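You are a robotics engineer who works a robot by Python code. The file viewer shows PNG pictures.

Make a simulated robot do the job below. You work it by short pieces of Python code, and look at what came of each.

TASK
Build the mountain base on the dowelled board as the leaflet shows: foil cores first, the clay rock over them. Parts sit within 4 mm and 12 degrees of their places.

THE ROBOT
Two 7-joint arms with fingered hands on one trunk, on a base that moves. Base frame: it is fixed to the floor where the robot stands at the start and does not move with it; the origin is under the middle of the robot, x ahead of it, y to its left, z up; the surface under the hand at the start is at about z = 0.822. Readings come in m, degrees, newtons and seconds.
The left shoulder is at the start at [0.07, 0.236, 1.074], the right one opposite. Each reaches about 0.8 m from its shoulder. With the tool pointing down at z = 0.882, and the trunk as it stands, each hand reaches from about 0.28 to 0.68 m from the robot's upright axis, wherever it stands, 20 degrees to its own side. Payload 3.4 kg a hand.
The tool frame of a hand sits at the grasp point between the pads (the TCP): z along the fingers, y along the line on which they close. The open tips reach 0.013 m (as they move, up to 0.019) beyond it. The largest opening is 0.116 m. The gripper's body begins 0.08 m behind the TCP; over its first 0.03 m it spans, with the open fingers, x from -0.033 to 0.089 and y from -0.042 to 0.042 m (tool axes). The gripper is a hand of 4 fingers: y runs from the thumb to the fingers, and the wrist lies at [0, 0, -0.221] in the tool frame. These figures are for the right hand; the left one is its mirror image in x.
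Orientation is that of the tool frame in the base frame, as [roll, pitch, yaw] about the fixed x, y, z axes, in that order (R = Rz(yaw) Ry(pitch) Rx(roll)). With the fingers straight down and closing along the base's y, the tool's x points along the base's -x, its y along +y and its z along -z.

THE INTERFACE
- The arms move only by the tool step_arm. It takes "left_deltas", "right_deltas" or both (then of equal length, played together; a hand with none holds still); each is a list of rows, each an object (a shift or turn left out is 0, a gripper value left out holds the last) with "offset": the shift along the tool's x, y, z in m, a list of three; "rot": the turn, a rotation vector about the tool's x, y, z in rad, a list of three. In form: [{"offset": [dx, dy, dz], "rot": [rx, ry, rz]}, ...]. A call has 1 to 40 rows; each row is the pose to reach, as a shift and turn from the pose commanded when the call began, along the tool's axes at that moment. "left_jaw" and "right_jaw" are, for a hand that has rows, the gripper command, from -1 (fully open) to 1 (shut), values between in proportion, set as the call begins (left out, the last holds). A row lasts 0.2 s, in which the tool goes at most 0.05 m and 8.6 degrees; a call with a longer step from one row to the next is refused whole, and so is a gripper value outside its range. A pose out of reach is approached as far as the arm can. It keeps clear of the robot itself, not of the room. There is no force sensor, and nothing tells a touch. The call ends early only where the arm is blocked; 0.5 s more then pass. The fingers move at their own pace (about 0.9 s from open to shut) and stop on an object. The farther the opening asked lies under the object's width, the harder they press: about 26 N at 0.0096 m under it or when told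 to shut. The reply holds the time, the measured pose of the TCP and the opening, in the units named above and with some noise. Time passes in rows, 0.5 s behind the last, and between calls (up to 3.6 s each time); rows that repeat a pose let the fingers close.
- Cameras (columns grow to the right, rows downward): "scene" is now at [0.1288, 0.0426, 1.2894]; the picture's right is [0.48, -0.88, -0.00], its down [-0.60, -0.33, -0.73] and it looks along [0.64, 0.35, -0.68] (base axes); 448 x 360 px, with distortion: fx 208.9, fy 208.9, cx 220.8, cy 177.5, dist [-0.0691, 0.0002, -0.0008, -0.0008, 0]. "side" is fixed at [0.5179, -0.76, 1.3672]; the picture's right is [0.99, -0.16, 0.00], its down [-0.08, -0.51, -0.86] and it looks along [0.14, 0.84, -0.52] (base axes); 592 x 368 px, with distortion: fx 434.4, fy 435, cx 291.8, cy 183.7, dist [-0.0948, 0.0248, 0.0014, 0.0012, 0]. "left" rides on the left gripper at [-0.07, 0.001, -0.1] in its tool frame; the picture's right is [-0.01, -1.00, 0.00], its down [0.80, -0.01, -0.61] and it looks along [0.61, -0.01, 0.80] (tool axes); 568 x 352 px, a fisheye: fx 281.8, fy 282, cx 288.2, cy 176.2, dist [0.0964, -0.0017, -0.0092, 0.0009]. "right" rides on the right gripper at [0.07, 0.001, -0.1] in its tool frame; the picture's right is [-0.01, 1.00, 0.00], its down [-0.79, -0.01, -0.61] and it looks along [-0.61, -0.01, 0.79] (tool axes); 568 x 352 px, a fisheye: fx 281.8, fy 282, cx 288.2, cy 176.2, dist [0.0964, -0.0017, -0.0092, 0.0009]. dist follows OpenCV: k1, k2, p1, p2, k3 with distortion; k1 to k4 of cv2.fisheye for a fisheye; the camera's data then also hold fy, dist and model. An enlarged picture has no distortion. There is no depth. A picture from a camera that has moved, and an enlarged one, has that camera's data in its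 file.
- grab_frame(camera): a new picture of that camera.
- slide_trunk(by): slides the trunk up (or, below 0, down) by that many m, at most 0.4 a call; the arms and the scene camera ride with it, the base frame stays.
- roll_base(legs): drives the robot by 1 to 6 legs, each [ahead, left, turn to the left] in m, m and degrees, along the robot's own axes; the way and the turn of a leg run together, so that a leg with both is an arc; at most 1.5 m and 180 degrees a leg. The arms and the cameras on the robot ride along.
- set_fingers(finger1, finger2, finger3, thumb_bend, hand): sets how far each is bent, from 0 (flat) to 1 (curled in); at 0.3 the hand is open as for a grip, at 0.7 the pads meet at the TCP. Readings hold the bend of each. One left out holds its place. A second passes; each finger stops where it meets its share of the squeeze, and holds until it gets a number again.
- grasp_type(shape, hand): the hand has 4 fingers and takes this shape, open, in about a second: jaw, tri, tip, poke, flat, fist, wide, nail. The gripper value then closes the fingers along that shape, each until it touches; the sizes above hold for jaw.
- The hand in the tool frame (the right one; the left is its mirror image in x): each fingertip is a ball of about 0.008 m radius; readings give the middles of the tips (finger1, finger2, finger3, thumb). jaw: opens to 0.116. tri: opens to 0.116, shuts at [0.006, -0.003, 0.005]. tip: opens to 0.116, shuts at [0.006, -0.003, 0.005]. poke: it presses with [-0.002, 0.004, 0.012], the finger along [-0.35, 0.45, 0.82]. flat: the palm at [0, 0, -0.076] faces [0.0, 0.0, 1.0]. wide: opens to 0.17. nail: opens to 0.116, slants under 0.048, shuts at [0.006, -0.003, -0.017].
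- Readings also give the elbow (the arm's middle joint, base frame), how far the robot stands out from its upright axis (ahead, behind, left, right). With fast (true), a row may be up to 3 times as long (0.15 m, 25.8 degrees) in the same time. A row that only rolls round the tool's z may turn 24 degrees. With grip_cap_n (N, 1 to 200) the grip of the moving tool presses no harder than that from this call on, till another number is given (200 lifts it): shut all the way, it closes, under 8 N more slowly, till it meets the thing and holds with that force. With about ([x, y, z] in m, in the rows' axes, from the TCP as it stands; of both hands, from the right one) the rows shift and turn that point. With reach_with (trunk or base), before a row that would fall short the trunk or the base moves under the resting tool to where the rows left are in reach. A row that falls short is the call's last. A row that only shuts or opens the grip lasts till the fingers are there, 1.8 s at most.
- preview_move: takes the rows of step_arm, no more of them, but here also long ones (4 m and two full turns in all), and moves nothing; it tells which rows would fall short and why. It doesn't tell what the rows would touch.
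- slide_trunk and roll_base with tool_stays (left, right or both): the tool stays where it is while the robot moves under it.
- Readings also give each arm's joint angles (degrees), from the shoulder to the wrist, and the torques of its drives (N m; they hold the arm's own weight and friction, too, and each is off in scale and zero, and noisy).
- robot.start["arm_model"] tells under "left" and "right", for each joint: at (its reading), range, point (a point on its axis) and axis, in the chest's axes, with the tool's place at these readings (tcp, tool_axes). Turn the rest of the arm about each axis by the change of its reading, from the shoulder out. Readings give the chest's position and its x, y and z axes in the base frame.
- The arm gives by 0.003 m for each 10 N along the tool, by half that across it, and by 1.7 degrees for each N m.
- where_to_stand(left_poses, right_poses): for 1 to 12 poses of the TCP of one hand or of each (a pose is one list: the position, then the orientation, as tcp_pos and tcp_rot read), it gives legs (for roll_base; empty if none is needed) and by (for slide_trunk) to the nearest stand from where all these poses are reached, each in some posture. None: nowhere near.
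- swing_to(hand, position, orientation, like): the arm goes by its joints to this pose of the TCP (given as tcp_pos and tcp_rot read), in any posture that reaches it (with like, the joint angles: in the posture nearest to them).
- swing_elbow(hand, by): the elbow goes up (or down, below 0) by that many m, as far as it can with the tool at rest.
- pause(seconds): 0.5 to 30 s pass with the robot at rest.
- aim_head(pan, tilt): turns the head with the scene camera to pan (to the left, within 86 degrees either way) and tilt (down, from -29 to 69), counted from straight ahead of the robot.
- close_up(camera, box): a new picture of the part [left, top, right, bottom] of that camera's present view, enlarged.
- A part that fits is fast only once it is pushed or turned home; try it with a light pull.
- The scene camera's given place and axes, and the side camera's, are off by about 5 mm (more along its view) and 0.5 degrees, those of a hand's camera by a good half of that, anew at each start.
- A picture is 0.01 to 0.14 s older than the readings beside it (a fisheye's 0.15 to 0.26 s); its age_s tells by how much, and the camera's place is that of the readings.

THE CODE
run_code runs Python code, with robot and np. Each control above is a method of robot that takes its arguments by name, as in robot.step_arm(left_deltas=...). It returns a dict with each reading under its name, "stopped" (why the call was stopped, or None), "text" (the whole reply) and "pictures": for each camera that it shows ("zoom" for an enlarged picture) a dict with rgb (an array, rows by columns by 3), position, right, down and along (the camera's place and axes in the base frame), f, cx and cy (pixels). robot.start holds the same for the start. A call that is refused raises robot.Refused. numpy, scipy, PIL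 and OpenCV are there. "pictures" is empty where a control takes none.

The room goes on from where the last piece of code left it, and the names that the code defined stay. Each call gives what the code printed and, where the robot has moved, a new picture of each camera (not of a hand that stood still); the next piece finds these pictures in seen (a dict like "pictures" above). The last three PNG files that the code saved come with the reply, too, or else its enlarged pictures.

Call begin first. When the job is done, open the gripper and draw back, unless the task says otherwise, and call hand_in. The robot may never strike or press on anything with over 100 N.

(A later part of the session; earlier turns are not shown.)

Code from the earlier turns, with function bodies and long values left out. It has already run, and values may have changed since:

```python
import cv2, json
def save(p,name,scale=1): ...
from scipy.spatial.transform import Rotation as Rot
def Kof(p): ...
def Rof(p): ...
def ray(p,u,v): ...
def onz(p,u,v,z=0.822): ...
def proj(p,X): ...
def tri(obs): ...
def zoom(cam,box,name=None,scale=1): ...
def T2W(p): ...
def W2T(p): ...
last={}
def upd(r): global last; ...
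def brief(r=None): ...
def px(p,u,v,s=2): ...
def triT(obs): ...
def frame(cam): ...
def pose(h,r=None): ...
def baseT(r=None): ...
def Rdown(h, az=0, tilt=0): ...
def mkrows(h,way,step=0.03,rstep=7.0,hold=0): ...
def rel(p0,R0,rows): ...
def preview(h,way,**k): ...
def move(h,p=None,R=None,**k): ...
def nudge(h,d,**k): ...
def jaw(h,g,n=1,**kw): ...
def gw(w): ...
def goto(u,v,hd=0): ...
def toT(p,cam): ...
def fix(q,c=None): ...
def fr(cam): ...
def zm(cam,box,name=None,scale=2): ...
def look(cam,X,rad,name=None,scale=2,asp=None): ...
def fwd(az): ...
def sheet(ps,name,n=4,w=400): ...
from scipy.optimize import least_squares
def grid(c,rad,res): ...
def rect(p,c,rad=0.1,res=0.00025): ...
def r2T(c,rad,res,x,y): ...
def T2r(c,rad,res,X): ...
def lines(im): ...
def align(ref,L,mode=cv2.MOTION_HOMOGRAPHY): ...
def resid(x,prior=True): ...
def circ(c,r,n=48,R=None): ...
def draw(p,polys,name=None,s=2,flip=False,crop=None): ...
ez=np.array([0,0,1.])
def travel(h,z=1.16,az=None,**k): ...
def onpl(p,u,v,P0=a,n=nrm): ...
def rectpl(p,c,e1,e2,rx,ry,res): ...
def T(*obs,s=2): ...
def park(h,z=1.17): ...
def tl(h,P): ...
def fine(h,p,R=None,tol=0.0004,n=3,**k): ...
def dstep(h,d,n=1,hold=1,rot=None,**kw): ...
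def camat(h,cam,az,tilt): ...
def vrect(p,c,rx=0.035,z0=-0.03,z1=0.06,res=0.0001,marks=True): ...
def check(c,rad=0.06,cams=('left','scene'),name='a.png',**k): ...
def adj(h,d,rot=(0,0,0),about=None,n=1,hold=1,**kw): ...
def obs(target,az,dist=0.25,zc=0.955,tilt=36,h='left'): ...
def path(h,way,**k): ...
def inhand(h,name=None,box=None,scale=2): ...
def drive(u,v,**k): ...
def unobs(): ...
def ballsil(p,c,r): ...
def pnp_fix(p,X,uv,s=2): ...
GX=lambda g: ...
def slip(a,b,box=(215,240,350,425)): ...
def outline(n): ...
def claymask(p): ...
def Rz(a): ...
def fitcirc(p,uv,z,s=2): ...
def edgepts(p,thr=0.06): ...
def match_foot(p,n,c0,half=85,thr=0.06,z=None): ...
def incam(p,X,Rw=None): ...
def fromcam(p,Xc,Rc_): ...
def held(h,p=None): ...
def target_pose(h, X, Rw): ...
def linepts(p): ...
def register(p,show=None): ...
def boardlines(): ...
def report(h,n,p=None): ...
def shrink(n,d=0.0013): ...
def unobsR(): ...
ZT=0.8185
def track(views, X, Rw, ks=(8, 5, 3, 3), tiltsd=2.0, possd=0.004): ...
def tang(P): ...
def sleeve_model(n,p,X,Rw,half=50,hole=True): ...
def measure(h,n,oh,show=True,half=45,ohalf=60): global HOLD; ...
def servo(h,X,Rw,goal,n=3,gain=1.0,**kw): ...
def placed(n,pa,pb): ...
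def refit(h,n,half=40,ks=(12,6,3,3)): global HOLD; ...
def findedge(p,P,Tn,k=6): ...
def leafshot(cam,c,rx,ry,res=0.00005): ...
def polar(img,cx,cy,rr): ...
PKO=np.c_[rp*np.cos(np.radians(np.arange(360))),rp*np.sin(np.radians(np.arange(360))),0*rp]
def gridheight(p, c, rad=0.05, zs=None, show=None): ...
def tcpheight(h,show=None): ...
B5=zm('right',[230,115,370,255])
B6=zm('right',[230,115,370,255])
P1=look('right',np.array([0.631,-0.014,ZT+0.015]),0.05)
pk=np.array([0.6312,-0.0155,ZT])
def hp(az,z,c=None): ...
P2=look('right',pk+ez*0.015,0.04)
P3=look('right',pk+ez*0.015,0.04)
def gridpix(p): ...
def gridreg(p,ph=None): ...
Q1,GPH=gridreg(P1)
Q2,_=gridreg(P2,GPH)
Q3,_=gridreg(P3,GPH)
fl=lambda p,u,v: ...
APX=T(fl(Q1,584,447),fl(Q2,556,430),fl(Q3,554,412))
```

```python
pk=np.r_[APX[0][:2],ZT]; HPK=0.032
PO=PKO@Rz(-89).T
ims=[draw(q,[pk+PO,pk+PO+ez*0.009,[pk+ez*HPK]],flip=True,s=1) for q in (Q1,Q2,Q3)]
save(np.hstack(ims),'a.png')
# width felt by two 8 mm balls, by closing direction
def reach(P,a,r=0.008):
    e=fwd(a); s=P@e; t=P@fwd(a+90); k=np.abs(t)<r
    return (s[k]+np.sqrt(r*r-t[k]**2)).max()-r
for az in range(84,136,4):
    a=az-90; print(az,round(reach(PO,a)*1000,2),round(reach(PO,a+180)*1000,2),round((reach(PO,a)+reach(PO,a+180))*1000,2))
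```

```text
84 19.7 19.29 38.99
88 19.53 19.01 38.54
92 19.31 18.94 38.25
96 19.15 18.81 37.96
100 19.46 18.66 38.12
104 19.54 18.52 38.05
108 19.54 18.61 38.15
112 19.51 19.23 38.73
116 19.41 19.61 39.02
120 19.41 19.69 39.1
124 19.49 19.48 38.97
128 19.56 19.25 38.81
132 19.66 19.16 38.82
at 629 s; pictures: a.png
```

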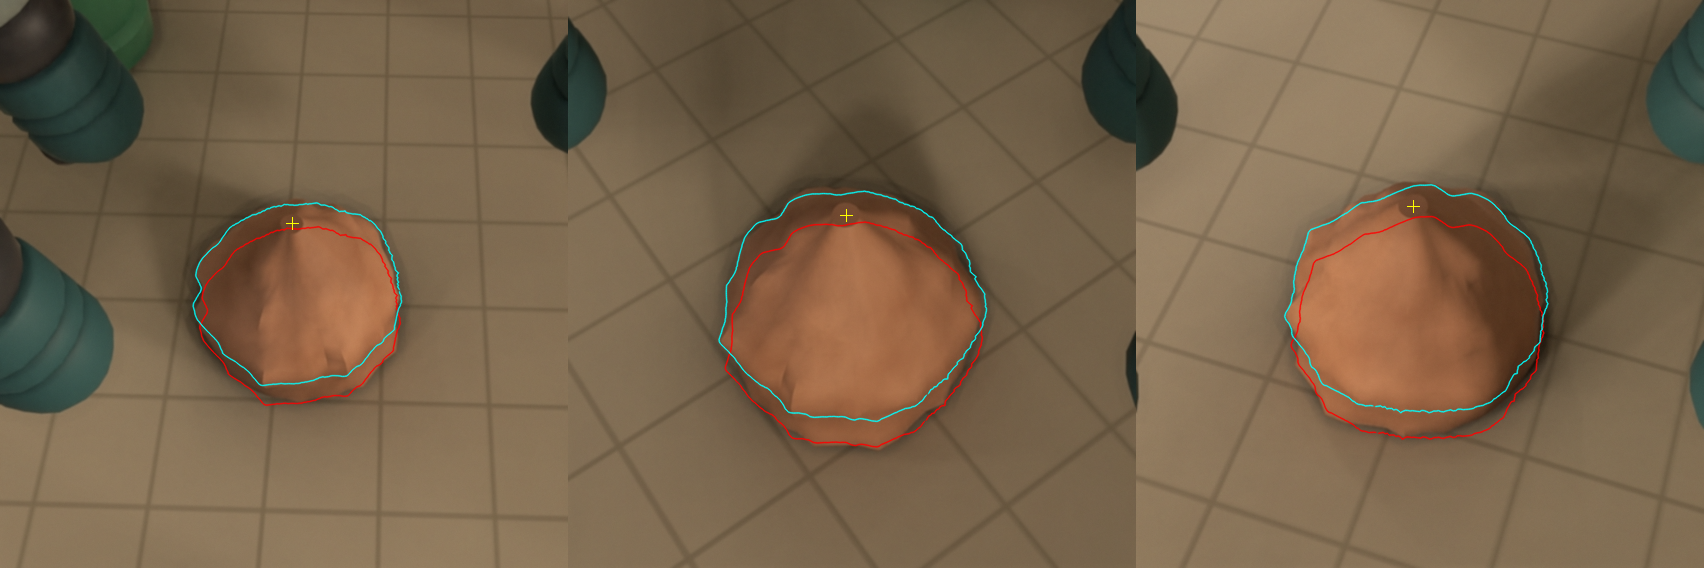

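```python
def peak_in_tool(show=None):
    h='right'; q=look(h,pk+ez*0.012,0.055); Q,_=gridreg(q,GPH)
    X,Rw=fromcam(q,*incam(Q,pk,np.eye(3))); p,R=pose(h)
    t=R.T@(X-p); print('peak foot in tool mm',(t*1000).round(2),'up in tool',(R.T@Rw[:,2]).round(4))
    if show: draw(Q,[pk+PO,pk+PO+ez*0.009,[pk+ez*HPK]],show,flip=True)
    return t,Q
jaw('right',gw(0.048),n=3)
path('right',[hp(101,0.862)],step=0.01)
t,Q=peak_in_tool('a.png'); print(last['right_fingertips']); brief()
```

```text
gridreg 4000 med 0.9 [-0.84 -0.86  0.08] [ 0.32 -0.25  0.63]
peak foot in tool mm [-18.24  -1.73  43.78] up in tool [-0.0047 -0.0036 -1.    ]
[[0.0192, 0.0318, 0.0042], [-0.0194, 0.032, 0.0043], [-0.0187, -0.0321, 0.0048], [0.0184, -0.0313, 0.0045]]
t 631.1 stopped None base [0.1892, 0.1214, 17.6] baseT [0.2172 0.0581] chest z 1.2593
  left T [0.5468 0.3595 1.1669] rpyT [179.9   0.    0.1] w 0.1159 q [96.5, 83.3, -68.5, 130.7, 109.6, -110.3, -38.4]
  right T [ 0.6334 -0.0332  0.8618] rpyT [179.9   0.  -78.7] w 0.0482 q [68.6, 32.6, -96.4, 100.6, -111.5, 76.1, 60.1]
at 631 s; pictures: scene, right, side, a.png
```

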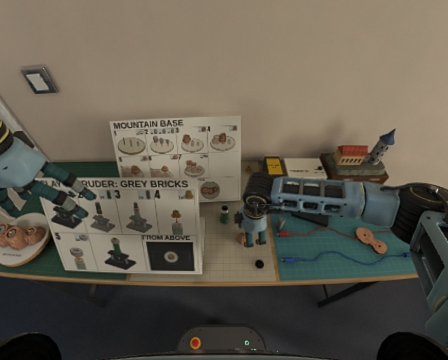

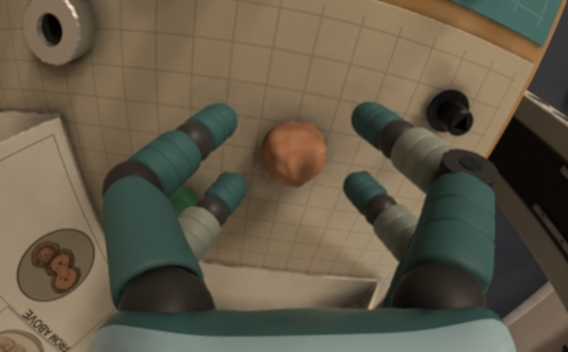

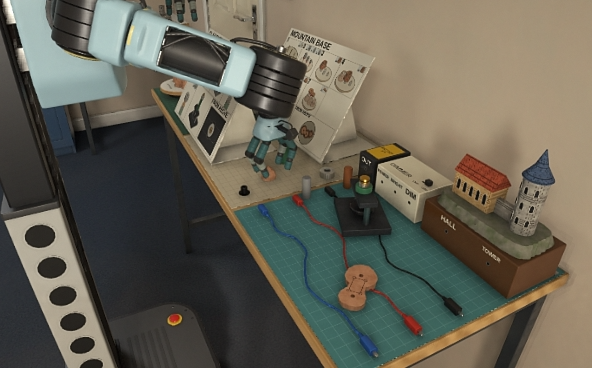

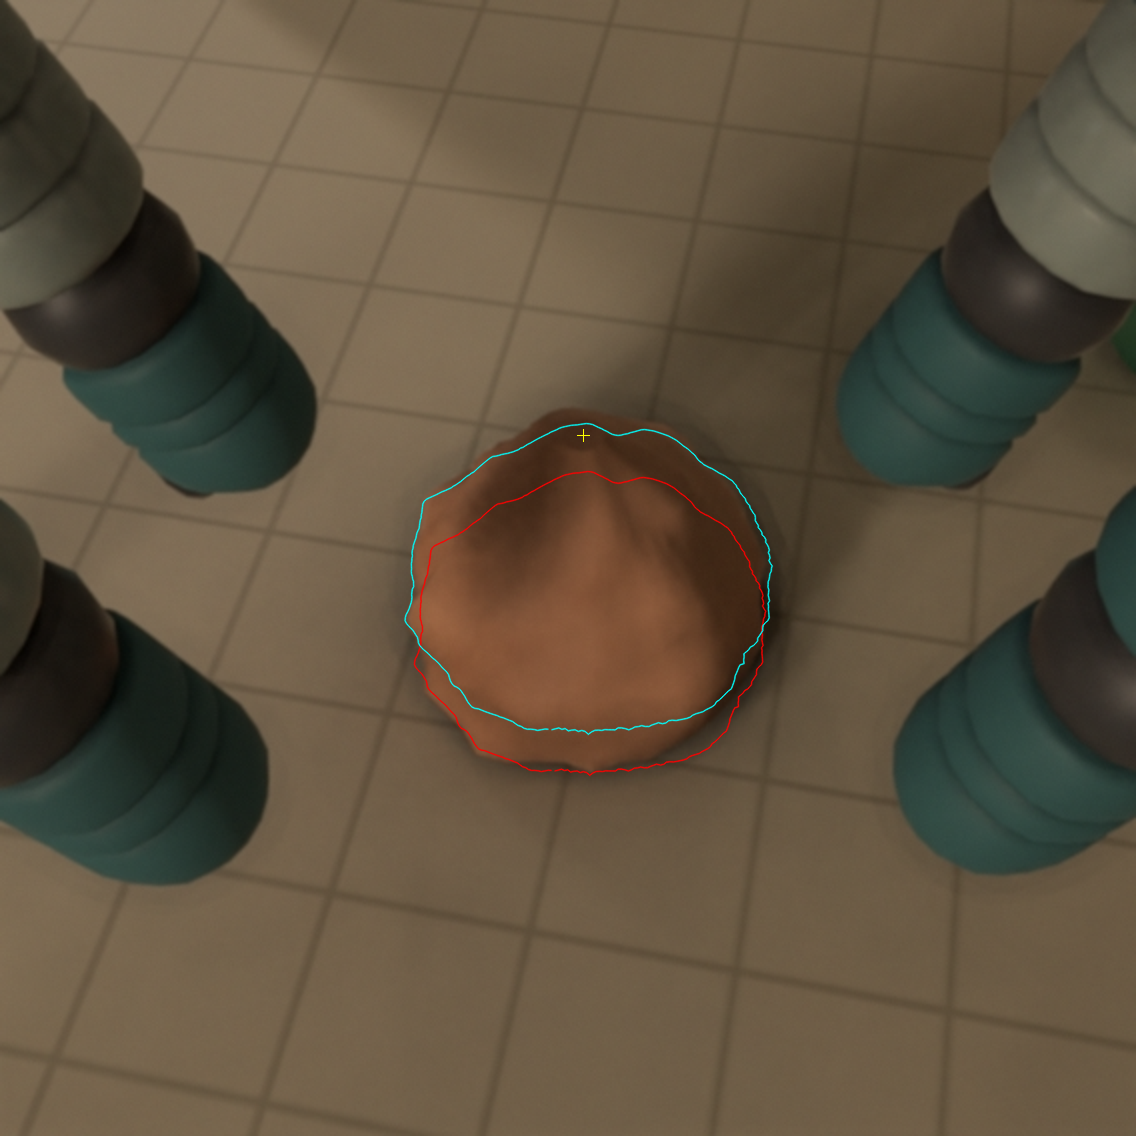

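```python
goal=np.array([-0.019,0.0003,0.0205])
p,R=pose('right'); print(dstep('right',R@(t-goal),n=4,hold=2))
t,Q=peak_in_tool()
goal=np.array([-0.019,0.0003,0.0168])
p,R=pose('right'); print(dstep('right',R@(t-goal),n=2,hold=2))
t,Q=peak_in_tool('a.png'); print(last['right_fingertips']); brief()
A3=look('side',pk+ez*0.02,0.07,'c.png')
```

```text
[ 0.001  -0.0011 -0.0223]
gridreg 4000 med 0.94 [ 1.11 -0.7  -0.86] [ 0.29 -0.25  0.43]
peak foot in tool mm [-19.87   1.18  20.51] up in tool [-0.0058 -0.0035 -1.    ]
[-0.0003  0.001  -0.004 ]
gridreg 4000 med 0.95 [-0.32 -0.88 -0.83] [ 0.3  -0.2   0.31]
peak foot in tool mm [-18.61  -0.18  16.61] up in tool [-0.0079 -0.0062 -0.9999]
[[0.0192, 0.0318, 0.0042], [-0.0194, 0.032, 0.0043], [-0.0187, -0.0321, 0.0048], [0.0184, -0.0313, 0.0045]]
t 633.3 stopped None base [0.1892, 0.1214, 17.6] baseT [0.2172 0.0581] chest z 1.2593
  left T [0.5466 0.3592 1.167 ] rpyT [179.9   0.    0.1] w 0.1159 q [96.5, 83.3, -68.5, 130.7, 109.6, -110.3, -38.4]
  right T [ 0.6341 -0.0333  0.8355] rpyT [-179.9    0.2  -78.6] w 0.0482 q [66.2, 31.1, -97.6, 97.1, -113.6, 73.3, 59.3]
at 633 s; pictures: scene, right, side, a.png, c.png
```

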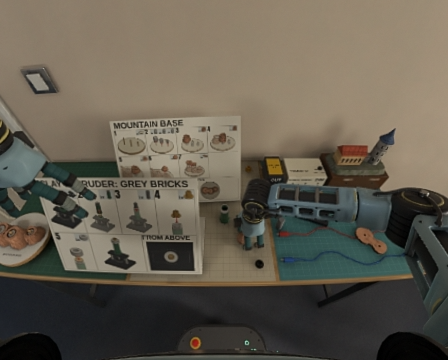

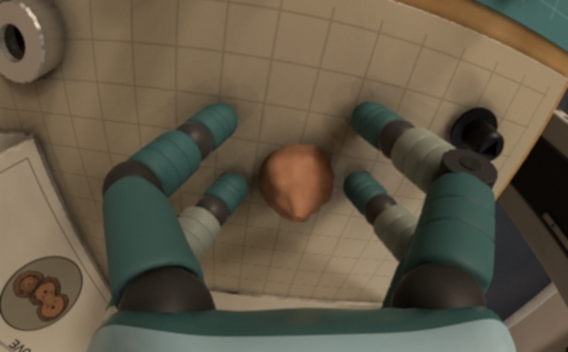

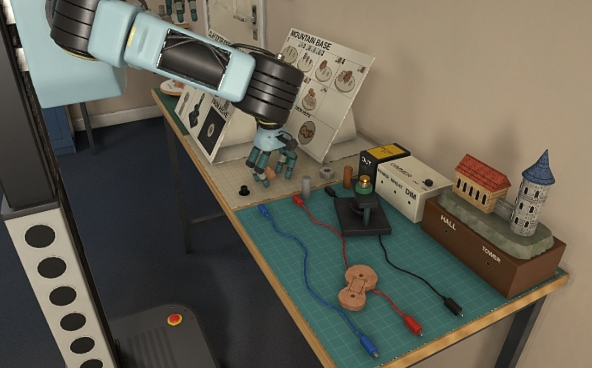

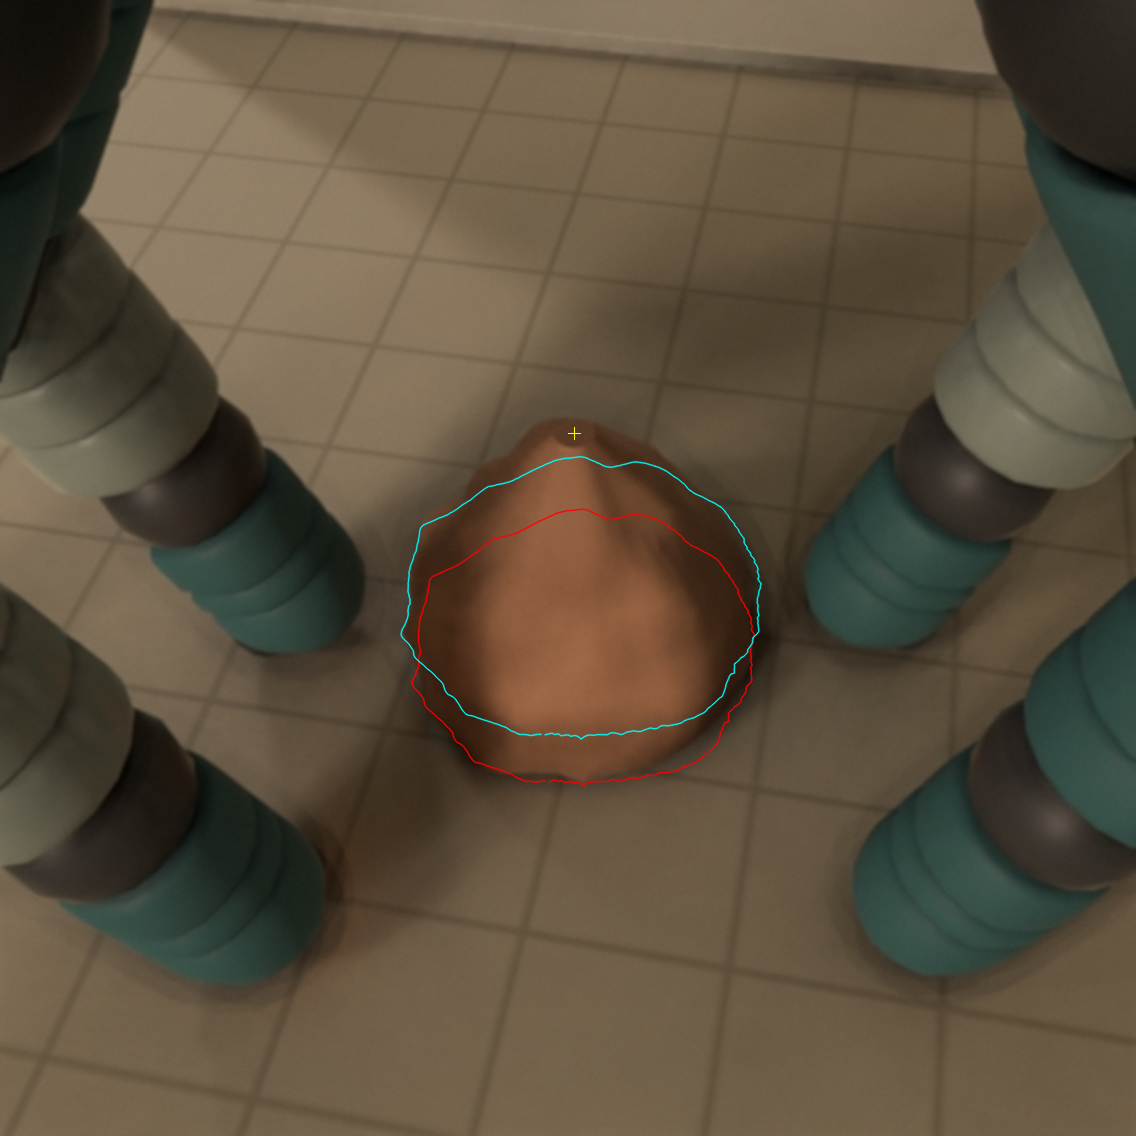

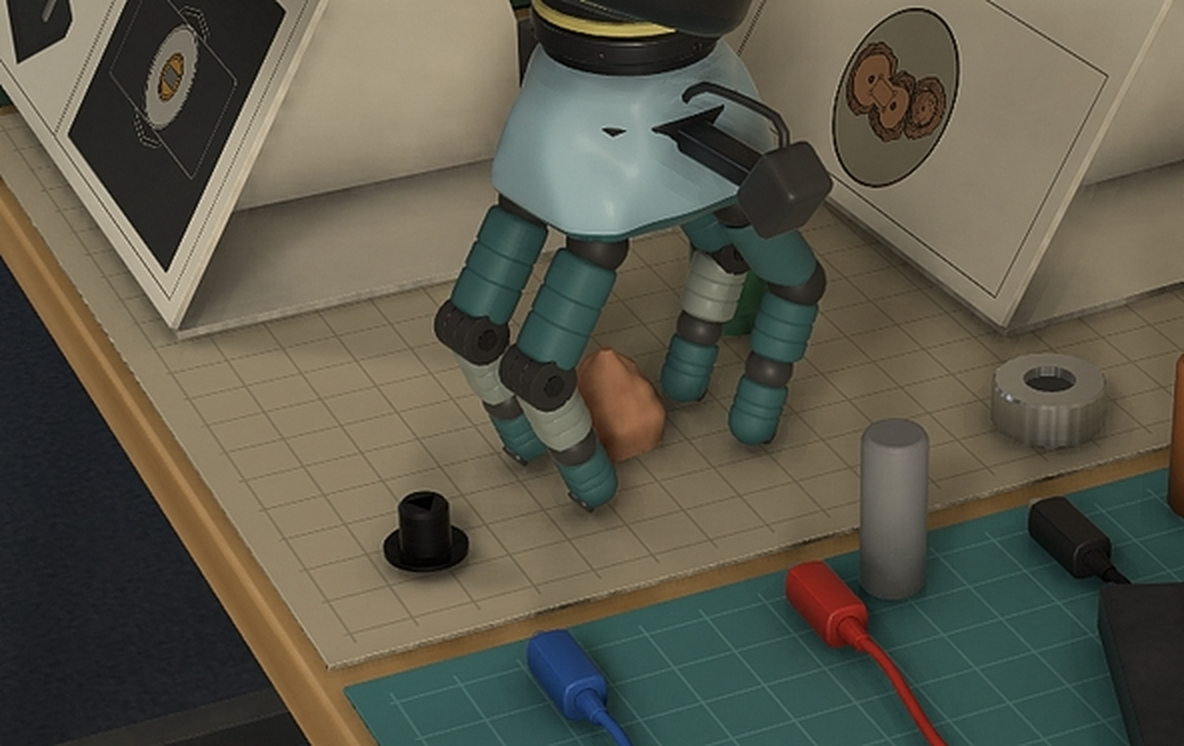

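```python
PB=[230,115,370,255]
B0=zm('right',PB); Qref=Q
upd(robot.set_fingers(finger2=0.75,finger3=0.75,hand='right')); print(last['right_bend'],last['right_fingertips'])
upd(robot.pause(seconds=0.8)); print(last['right_bend'],last['right_fingertips'])
B1=zm('right',PB)
t,Q=peak_in_tool('b.png')
print(dstep('right',[0,0,0.008],n=3,hold=2)); upd(robot.pause(seconds=1.0)); print(last['right_bend'],last['right_fingertips'])
B2=zm('right',PB)
save(np.hstack([B['rgb'][::-1,::-1] for B in (B0,B1,B2)]),'a.png')
```

```text
[0.54, 0.62, 0.55, 0.53] [[0.0192, 0.0318, 0.0042], [-0.0183, 0.0202, 0.0025], [-0.0195, -0.0298, 0.0056], [0.0184, -0.0313, 0.0045]]
[0.54, 0.62, 0.54, 0.53] [[0.0192, 0.0318, 0.0042], [-0.0183, 0.0202, 0.0025], [-0.0191, -0.0307, 0.005], [0.0184, -0.0313, 0.0045]]
gridreg 4000 med 0.94 [-0.31 -0.93 -0.89] [ 0.33 -0.21  0.31]
peak foot in tool mm [-18.31  -0.27  16.92] up in tool [-0.0101 -0.0065 -0.9999]
[0.0003 0.0003 0.0065]
[0.54, 0.63, 0.54, 0.53] [[0.0192, 0.0318, 0.0042], [-0.0187, 0.0193, 0.0043], [-0.0194, -0.0322, 0.005], [0.0184, -0.0313, 0.0045]]
at 638 s; pictures: scene, right, side, b.png, a.png
```

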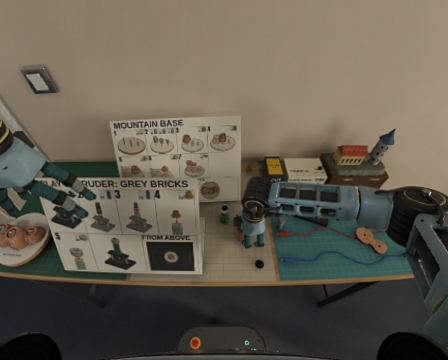

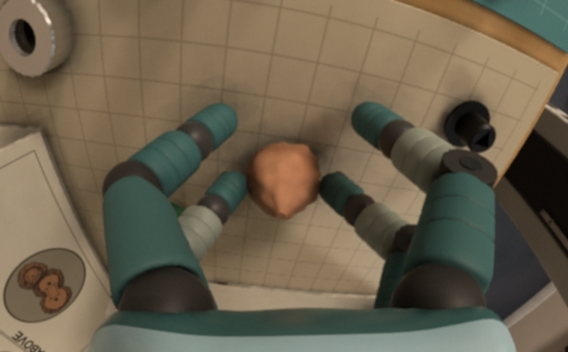

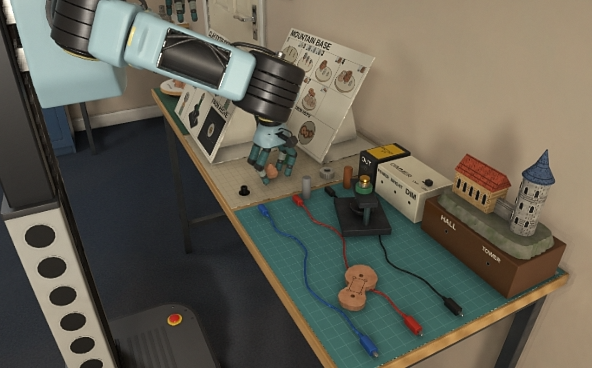

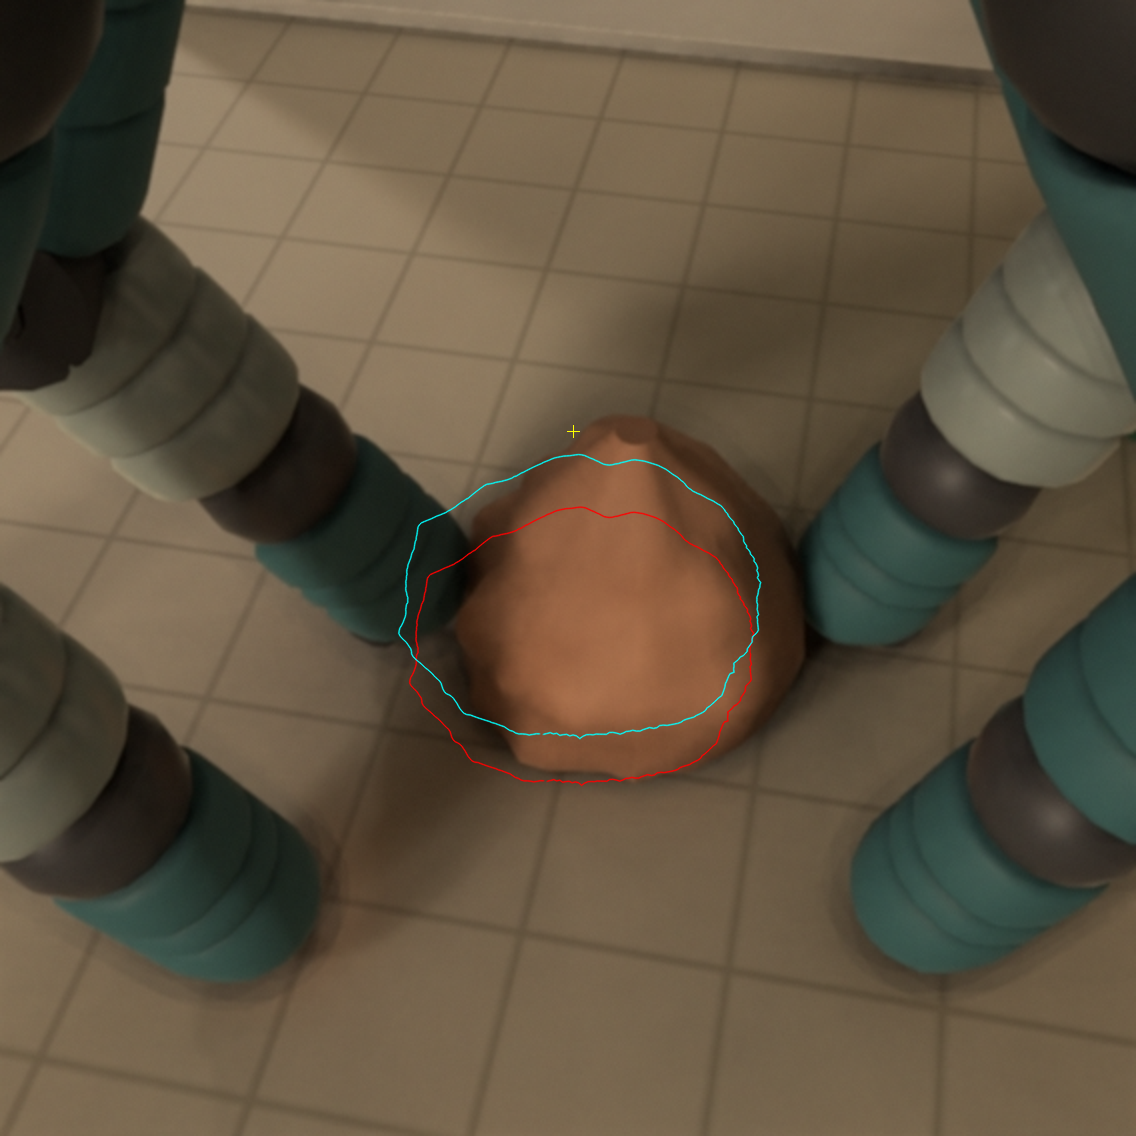

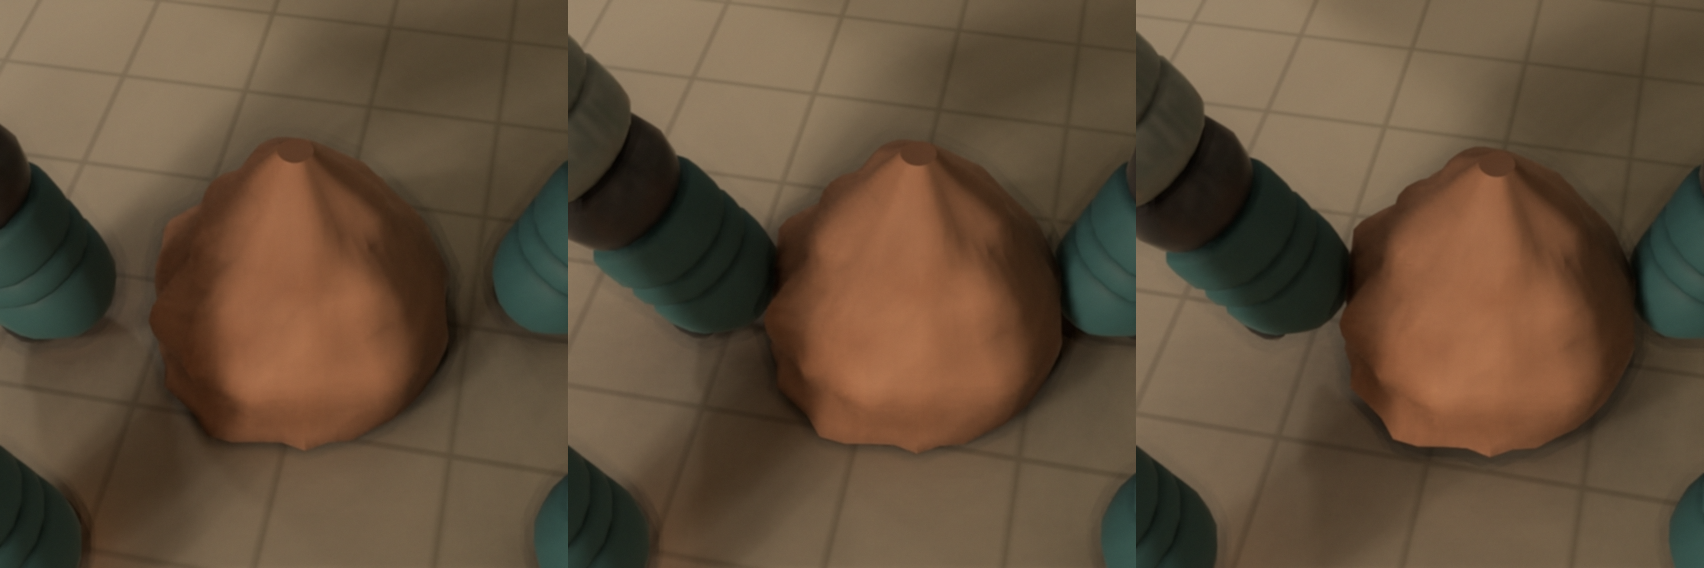

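```python
upd(robot.pause(seconds=7)); B3=zm('right',PB); print(last['right_bend'],last['right_fingertips'])
dstep('right',[0,0,0.012],n=1,hold=1); dstep('right',[0,0,-0.012],n=1,hold=1)
upd(robot.pause(seconds=7)); B4=zm('right',PB); print(last['right_bend'],last['right_fingertips'])
save(np.hstack([B['rgb'][::-1,::-1] for B in (B2,B3,B4)]),'a.png')
A3=look('side',pk+ez*0.02,0.05,'c.png')
```

```text
[0.54, 0.63, 0.54, 0.53] [[0.0192, 0.0318, 0.0042], [-0.0187, 0.0193, 0.0043], [-0.0194, -0.0322, 0.005], [0.0184, -0.0313, 0.0045]]
[0.54, 0.63, 0.54, 0.53] [[0.0192, 0.0318, 0.0042], [-0.0187, 0.0193, 0.0043], [-0.0194, -0.0322, 0.005], [0.0184, -0.0313, 0.0045]]
at 653 s; pictures: scene, side, a.png, c.png
```

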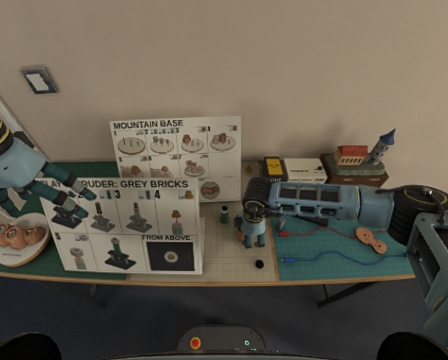

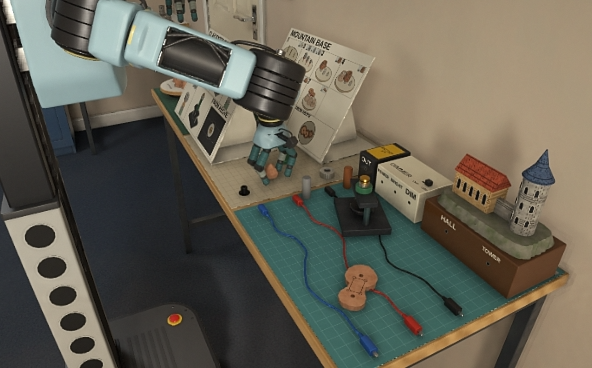

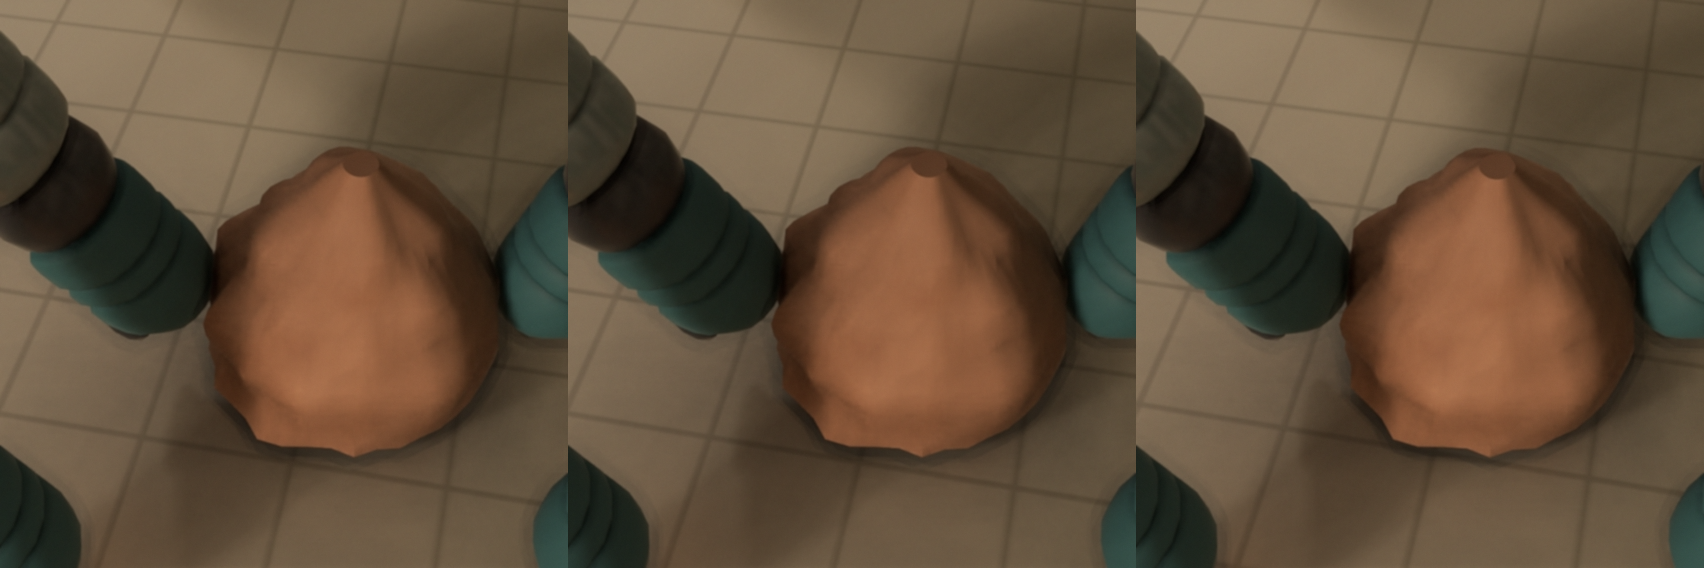

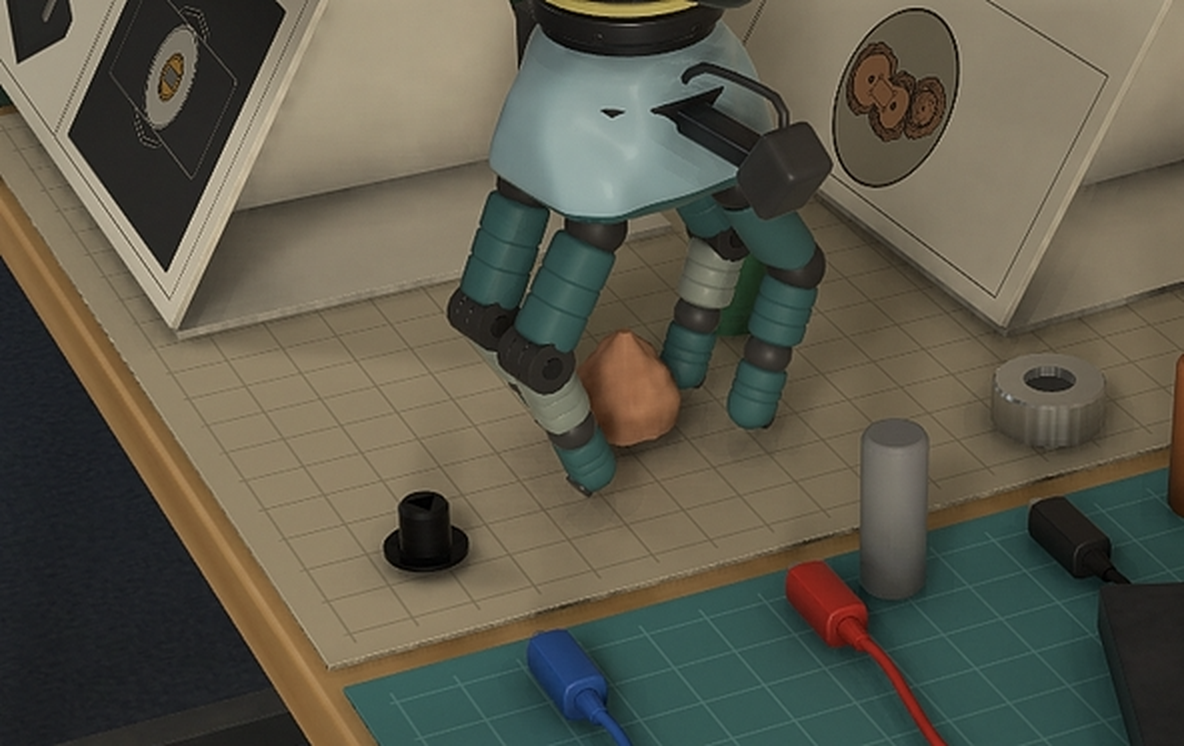

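```python
HOLD0=incam(Qref,pk,np.eye(3))
p,R=pose('right')
way=[([p[0],p[1],0.93],R),([0.64,-0.04,1.17],Rdown('right',101))]
t_=preview('right',way); print(t_)
if 'every row' in t_:
    path('right',way,step=0.025); brief()
    B5=zm('right',PB); save(np.hstack([B['rgb'][::-1,::-1] for B in (B4,B5)]),'a.png')
print(last['right_elbow'],last['left_elbow'])
```

```text
every row is in reach
right fingertips at the last pose, as now bent (base frame): [[0.602, 0.124, 1.167], [0.595, 0.164, 1.167], [0.64, 0.188, 1.166], [0.658, 0.155, 1.168]]
t 656.4 stopped None base [0.1891, 0.1214, 17.6] baseT [0.2171 0.0582] chest z 1.2595
  left T [0.5467 0.3596 1.1669] rpyT [179.9   0.    0.1] w 0.1159 q [96.3, 83.4, -68.6, 130.9, 109.4, -110.0, -38.4]
  right T [ 0.6382 -0.0387  1.1726] rpyT [-179.8    0.2  -79.1] w 0.049 q [101.7, 34.5, -79.5, 104.5, -76.1, 103.6, 61.5]
[0.591, -0.1385, 1.3142] [0.1618, 0.6372, 1.2783]
at 656 s; pictures: scene, right, side, a.png
```

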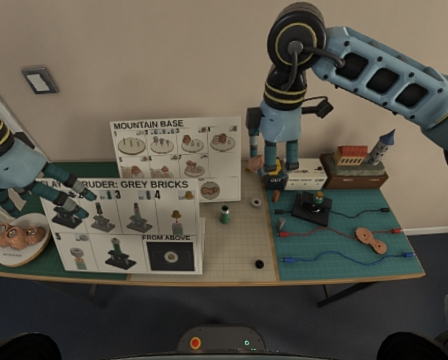

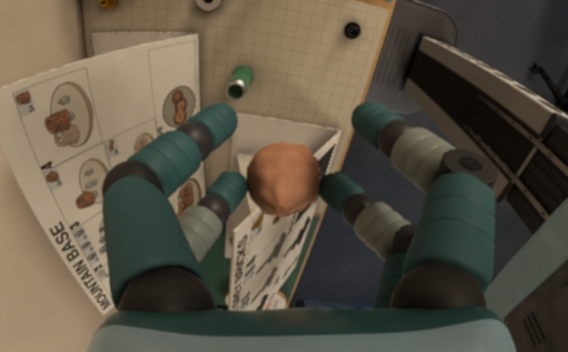

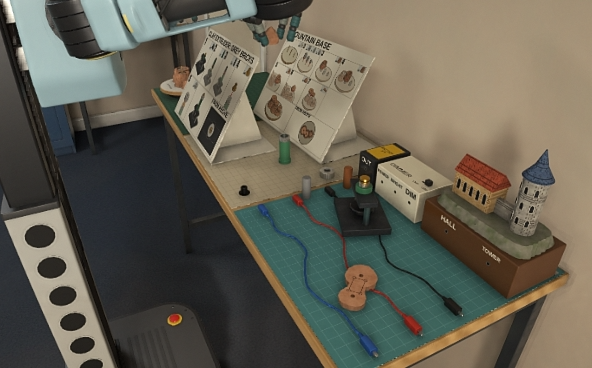

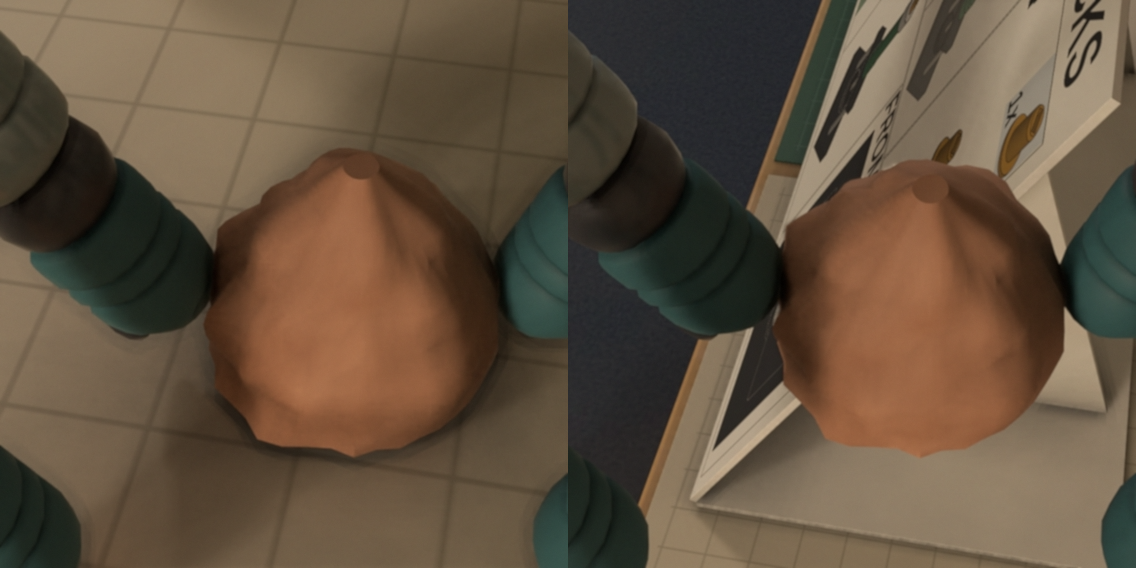

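```python
c=tl('right',[-0.019,-0.006,0.003])[0]
B6=zm('right',PB)
A2=look('scene',c,0.03); A3=look('side',c,0.05)
save(np.hstack([B['rgb'][::-1,::-1] for B in (B5,B6)]),'a.png'); save(A2,'b.png',2); save(A3,'c.png',2)
print(last['right_bend'],last['right_fingertips'])
```

```text
[0.54, 0.63, 0.54, 0.53] [[0.0192, 0.0318, 0.0042], [-0.0187, 0.0193, 0.0043], [-0.0194, -0.0322, 0.005], [0.0184, -0.0313, 0.0045]]
at 656 s; pictures: a.png, b.png, c.png
```

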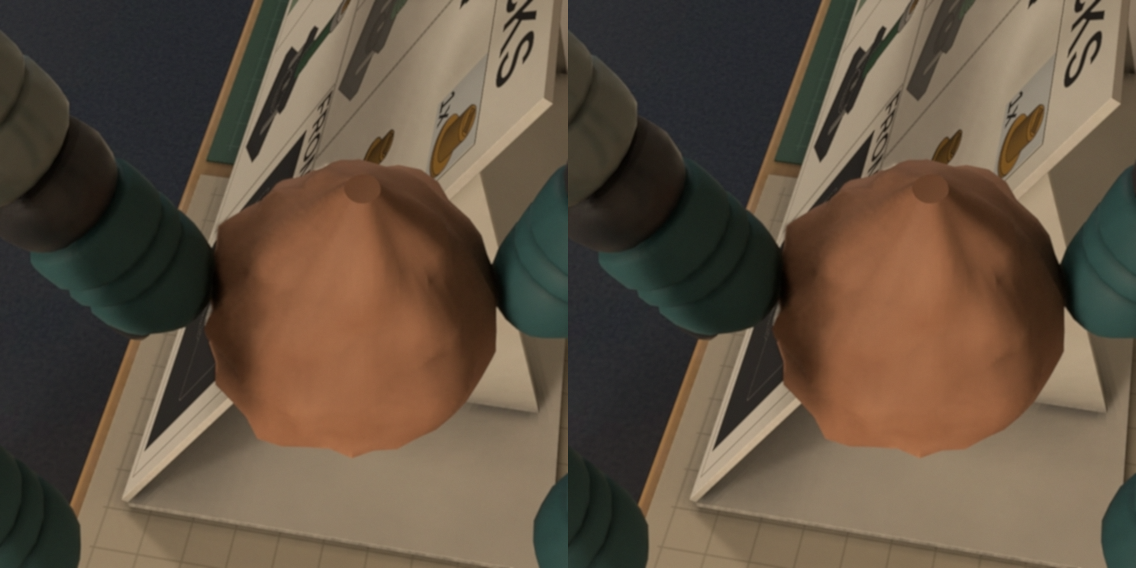

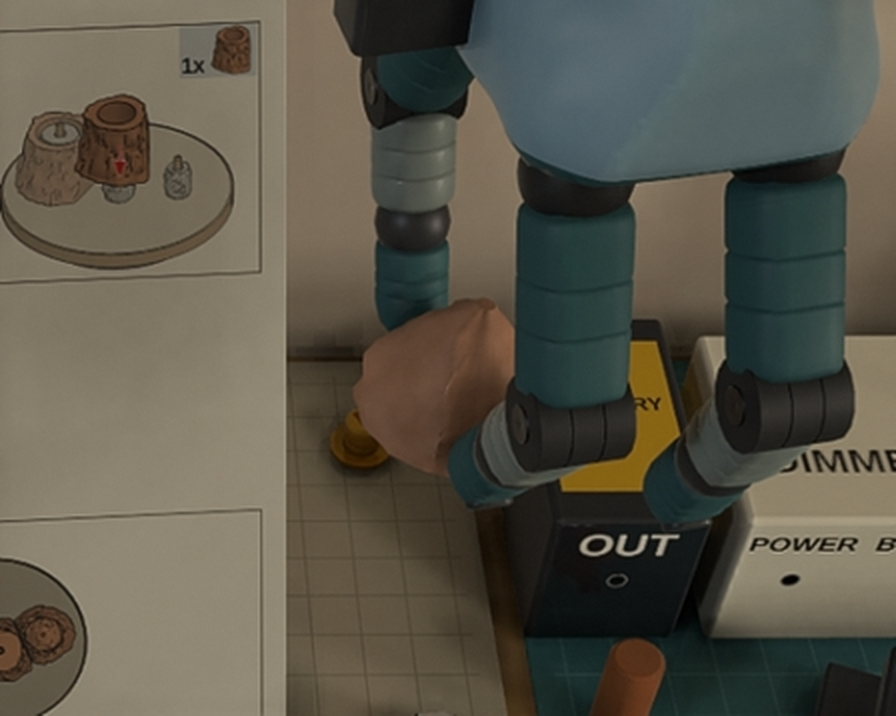

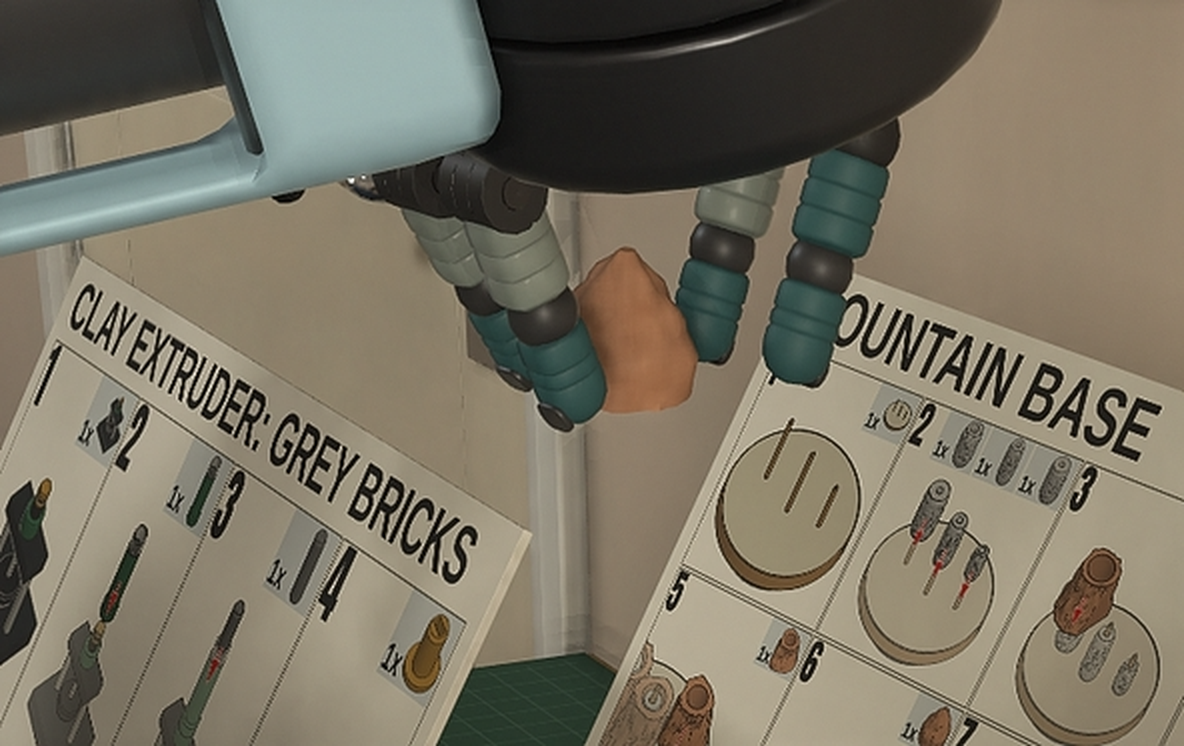

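```python
def smooth(h,d,n,**kw):
    p,R=pose(h); d=np.array(d,float); s=(1-np.cos(np.pi*np.arange(1,n+1)/n))/2
    rows=[{'offset':[float(x) for x in R.T@d*k]} for k in s]
    r=upd(robot.step_arm(**{h+'_deltas':rows},**kw))
    if r['stopped']: print('!! stopped',r['stopped'])
    return pose(h)[0]-p
p,R=pose('right')
print(smooth('right',np.array([0.628,-0.034,0.86])-p,36)); brief()
B7=zm('right',PB); save(np.hstack([B['rgb'][::-1,::-1] for B in (B6,B7)]),'a.png')
c=tl('right',[-0.019,-0.006,0.003])[0]
A2=look('scene',c,0.03,'b.png'); A3=look('side',c,0.05,'c.png')
```

```text
[-0.0088  0.0032 -0.314 ]
t 663.9 stopped None base [0.1892, 0.1214, 17.6] baseT [0.2172 0.0581] chest z 1.2502
  left T [0.5468 0.3594 1.1669] rpyT [179.9   0.    0.1] w 0.1159 q [97.4, 82.5, -67.8, 129.8, 110.7, -111.6, -38.0]
  right T [ 0.6293 -0.0354  0.8586] rpyT [-179.8    0.2  -79.1] w 0.049 q [74.8, 32.9, -103.0, 102.6, -108.0, 72.3, 62.8]
at 664 s; pictures: scene, right, side, a.png, b.png, c.png
```

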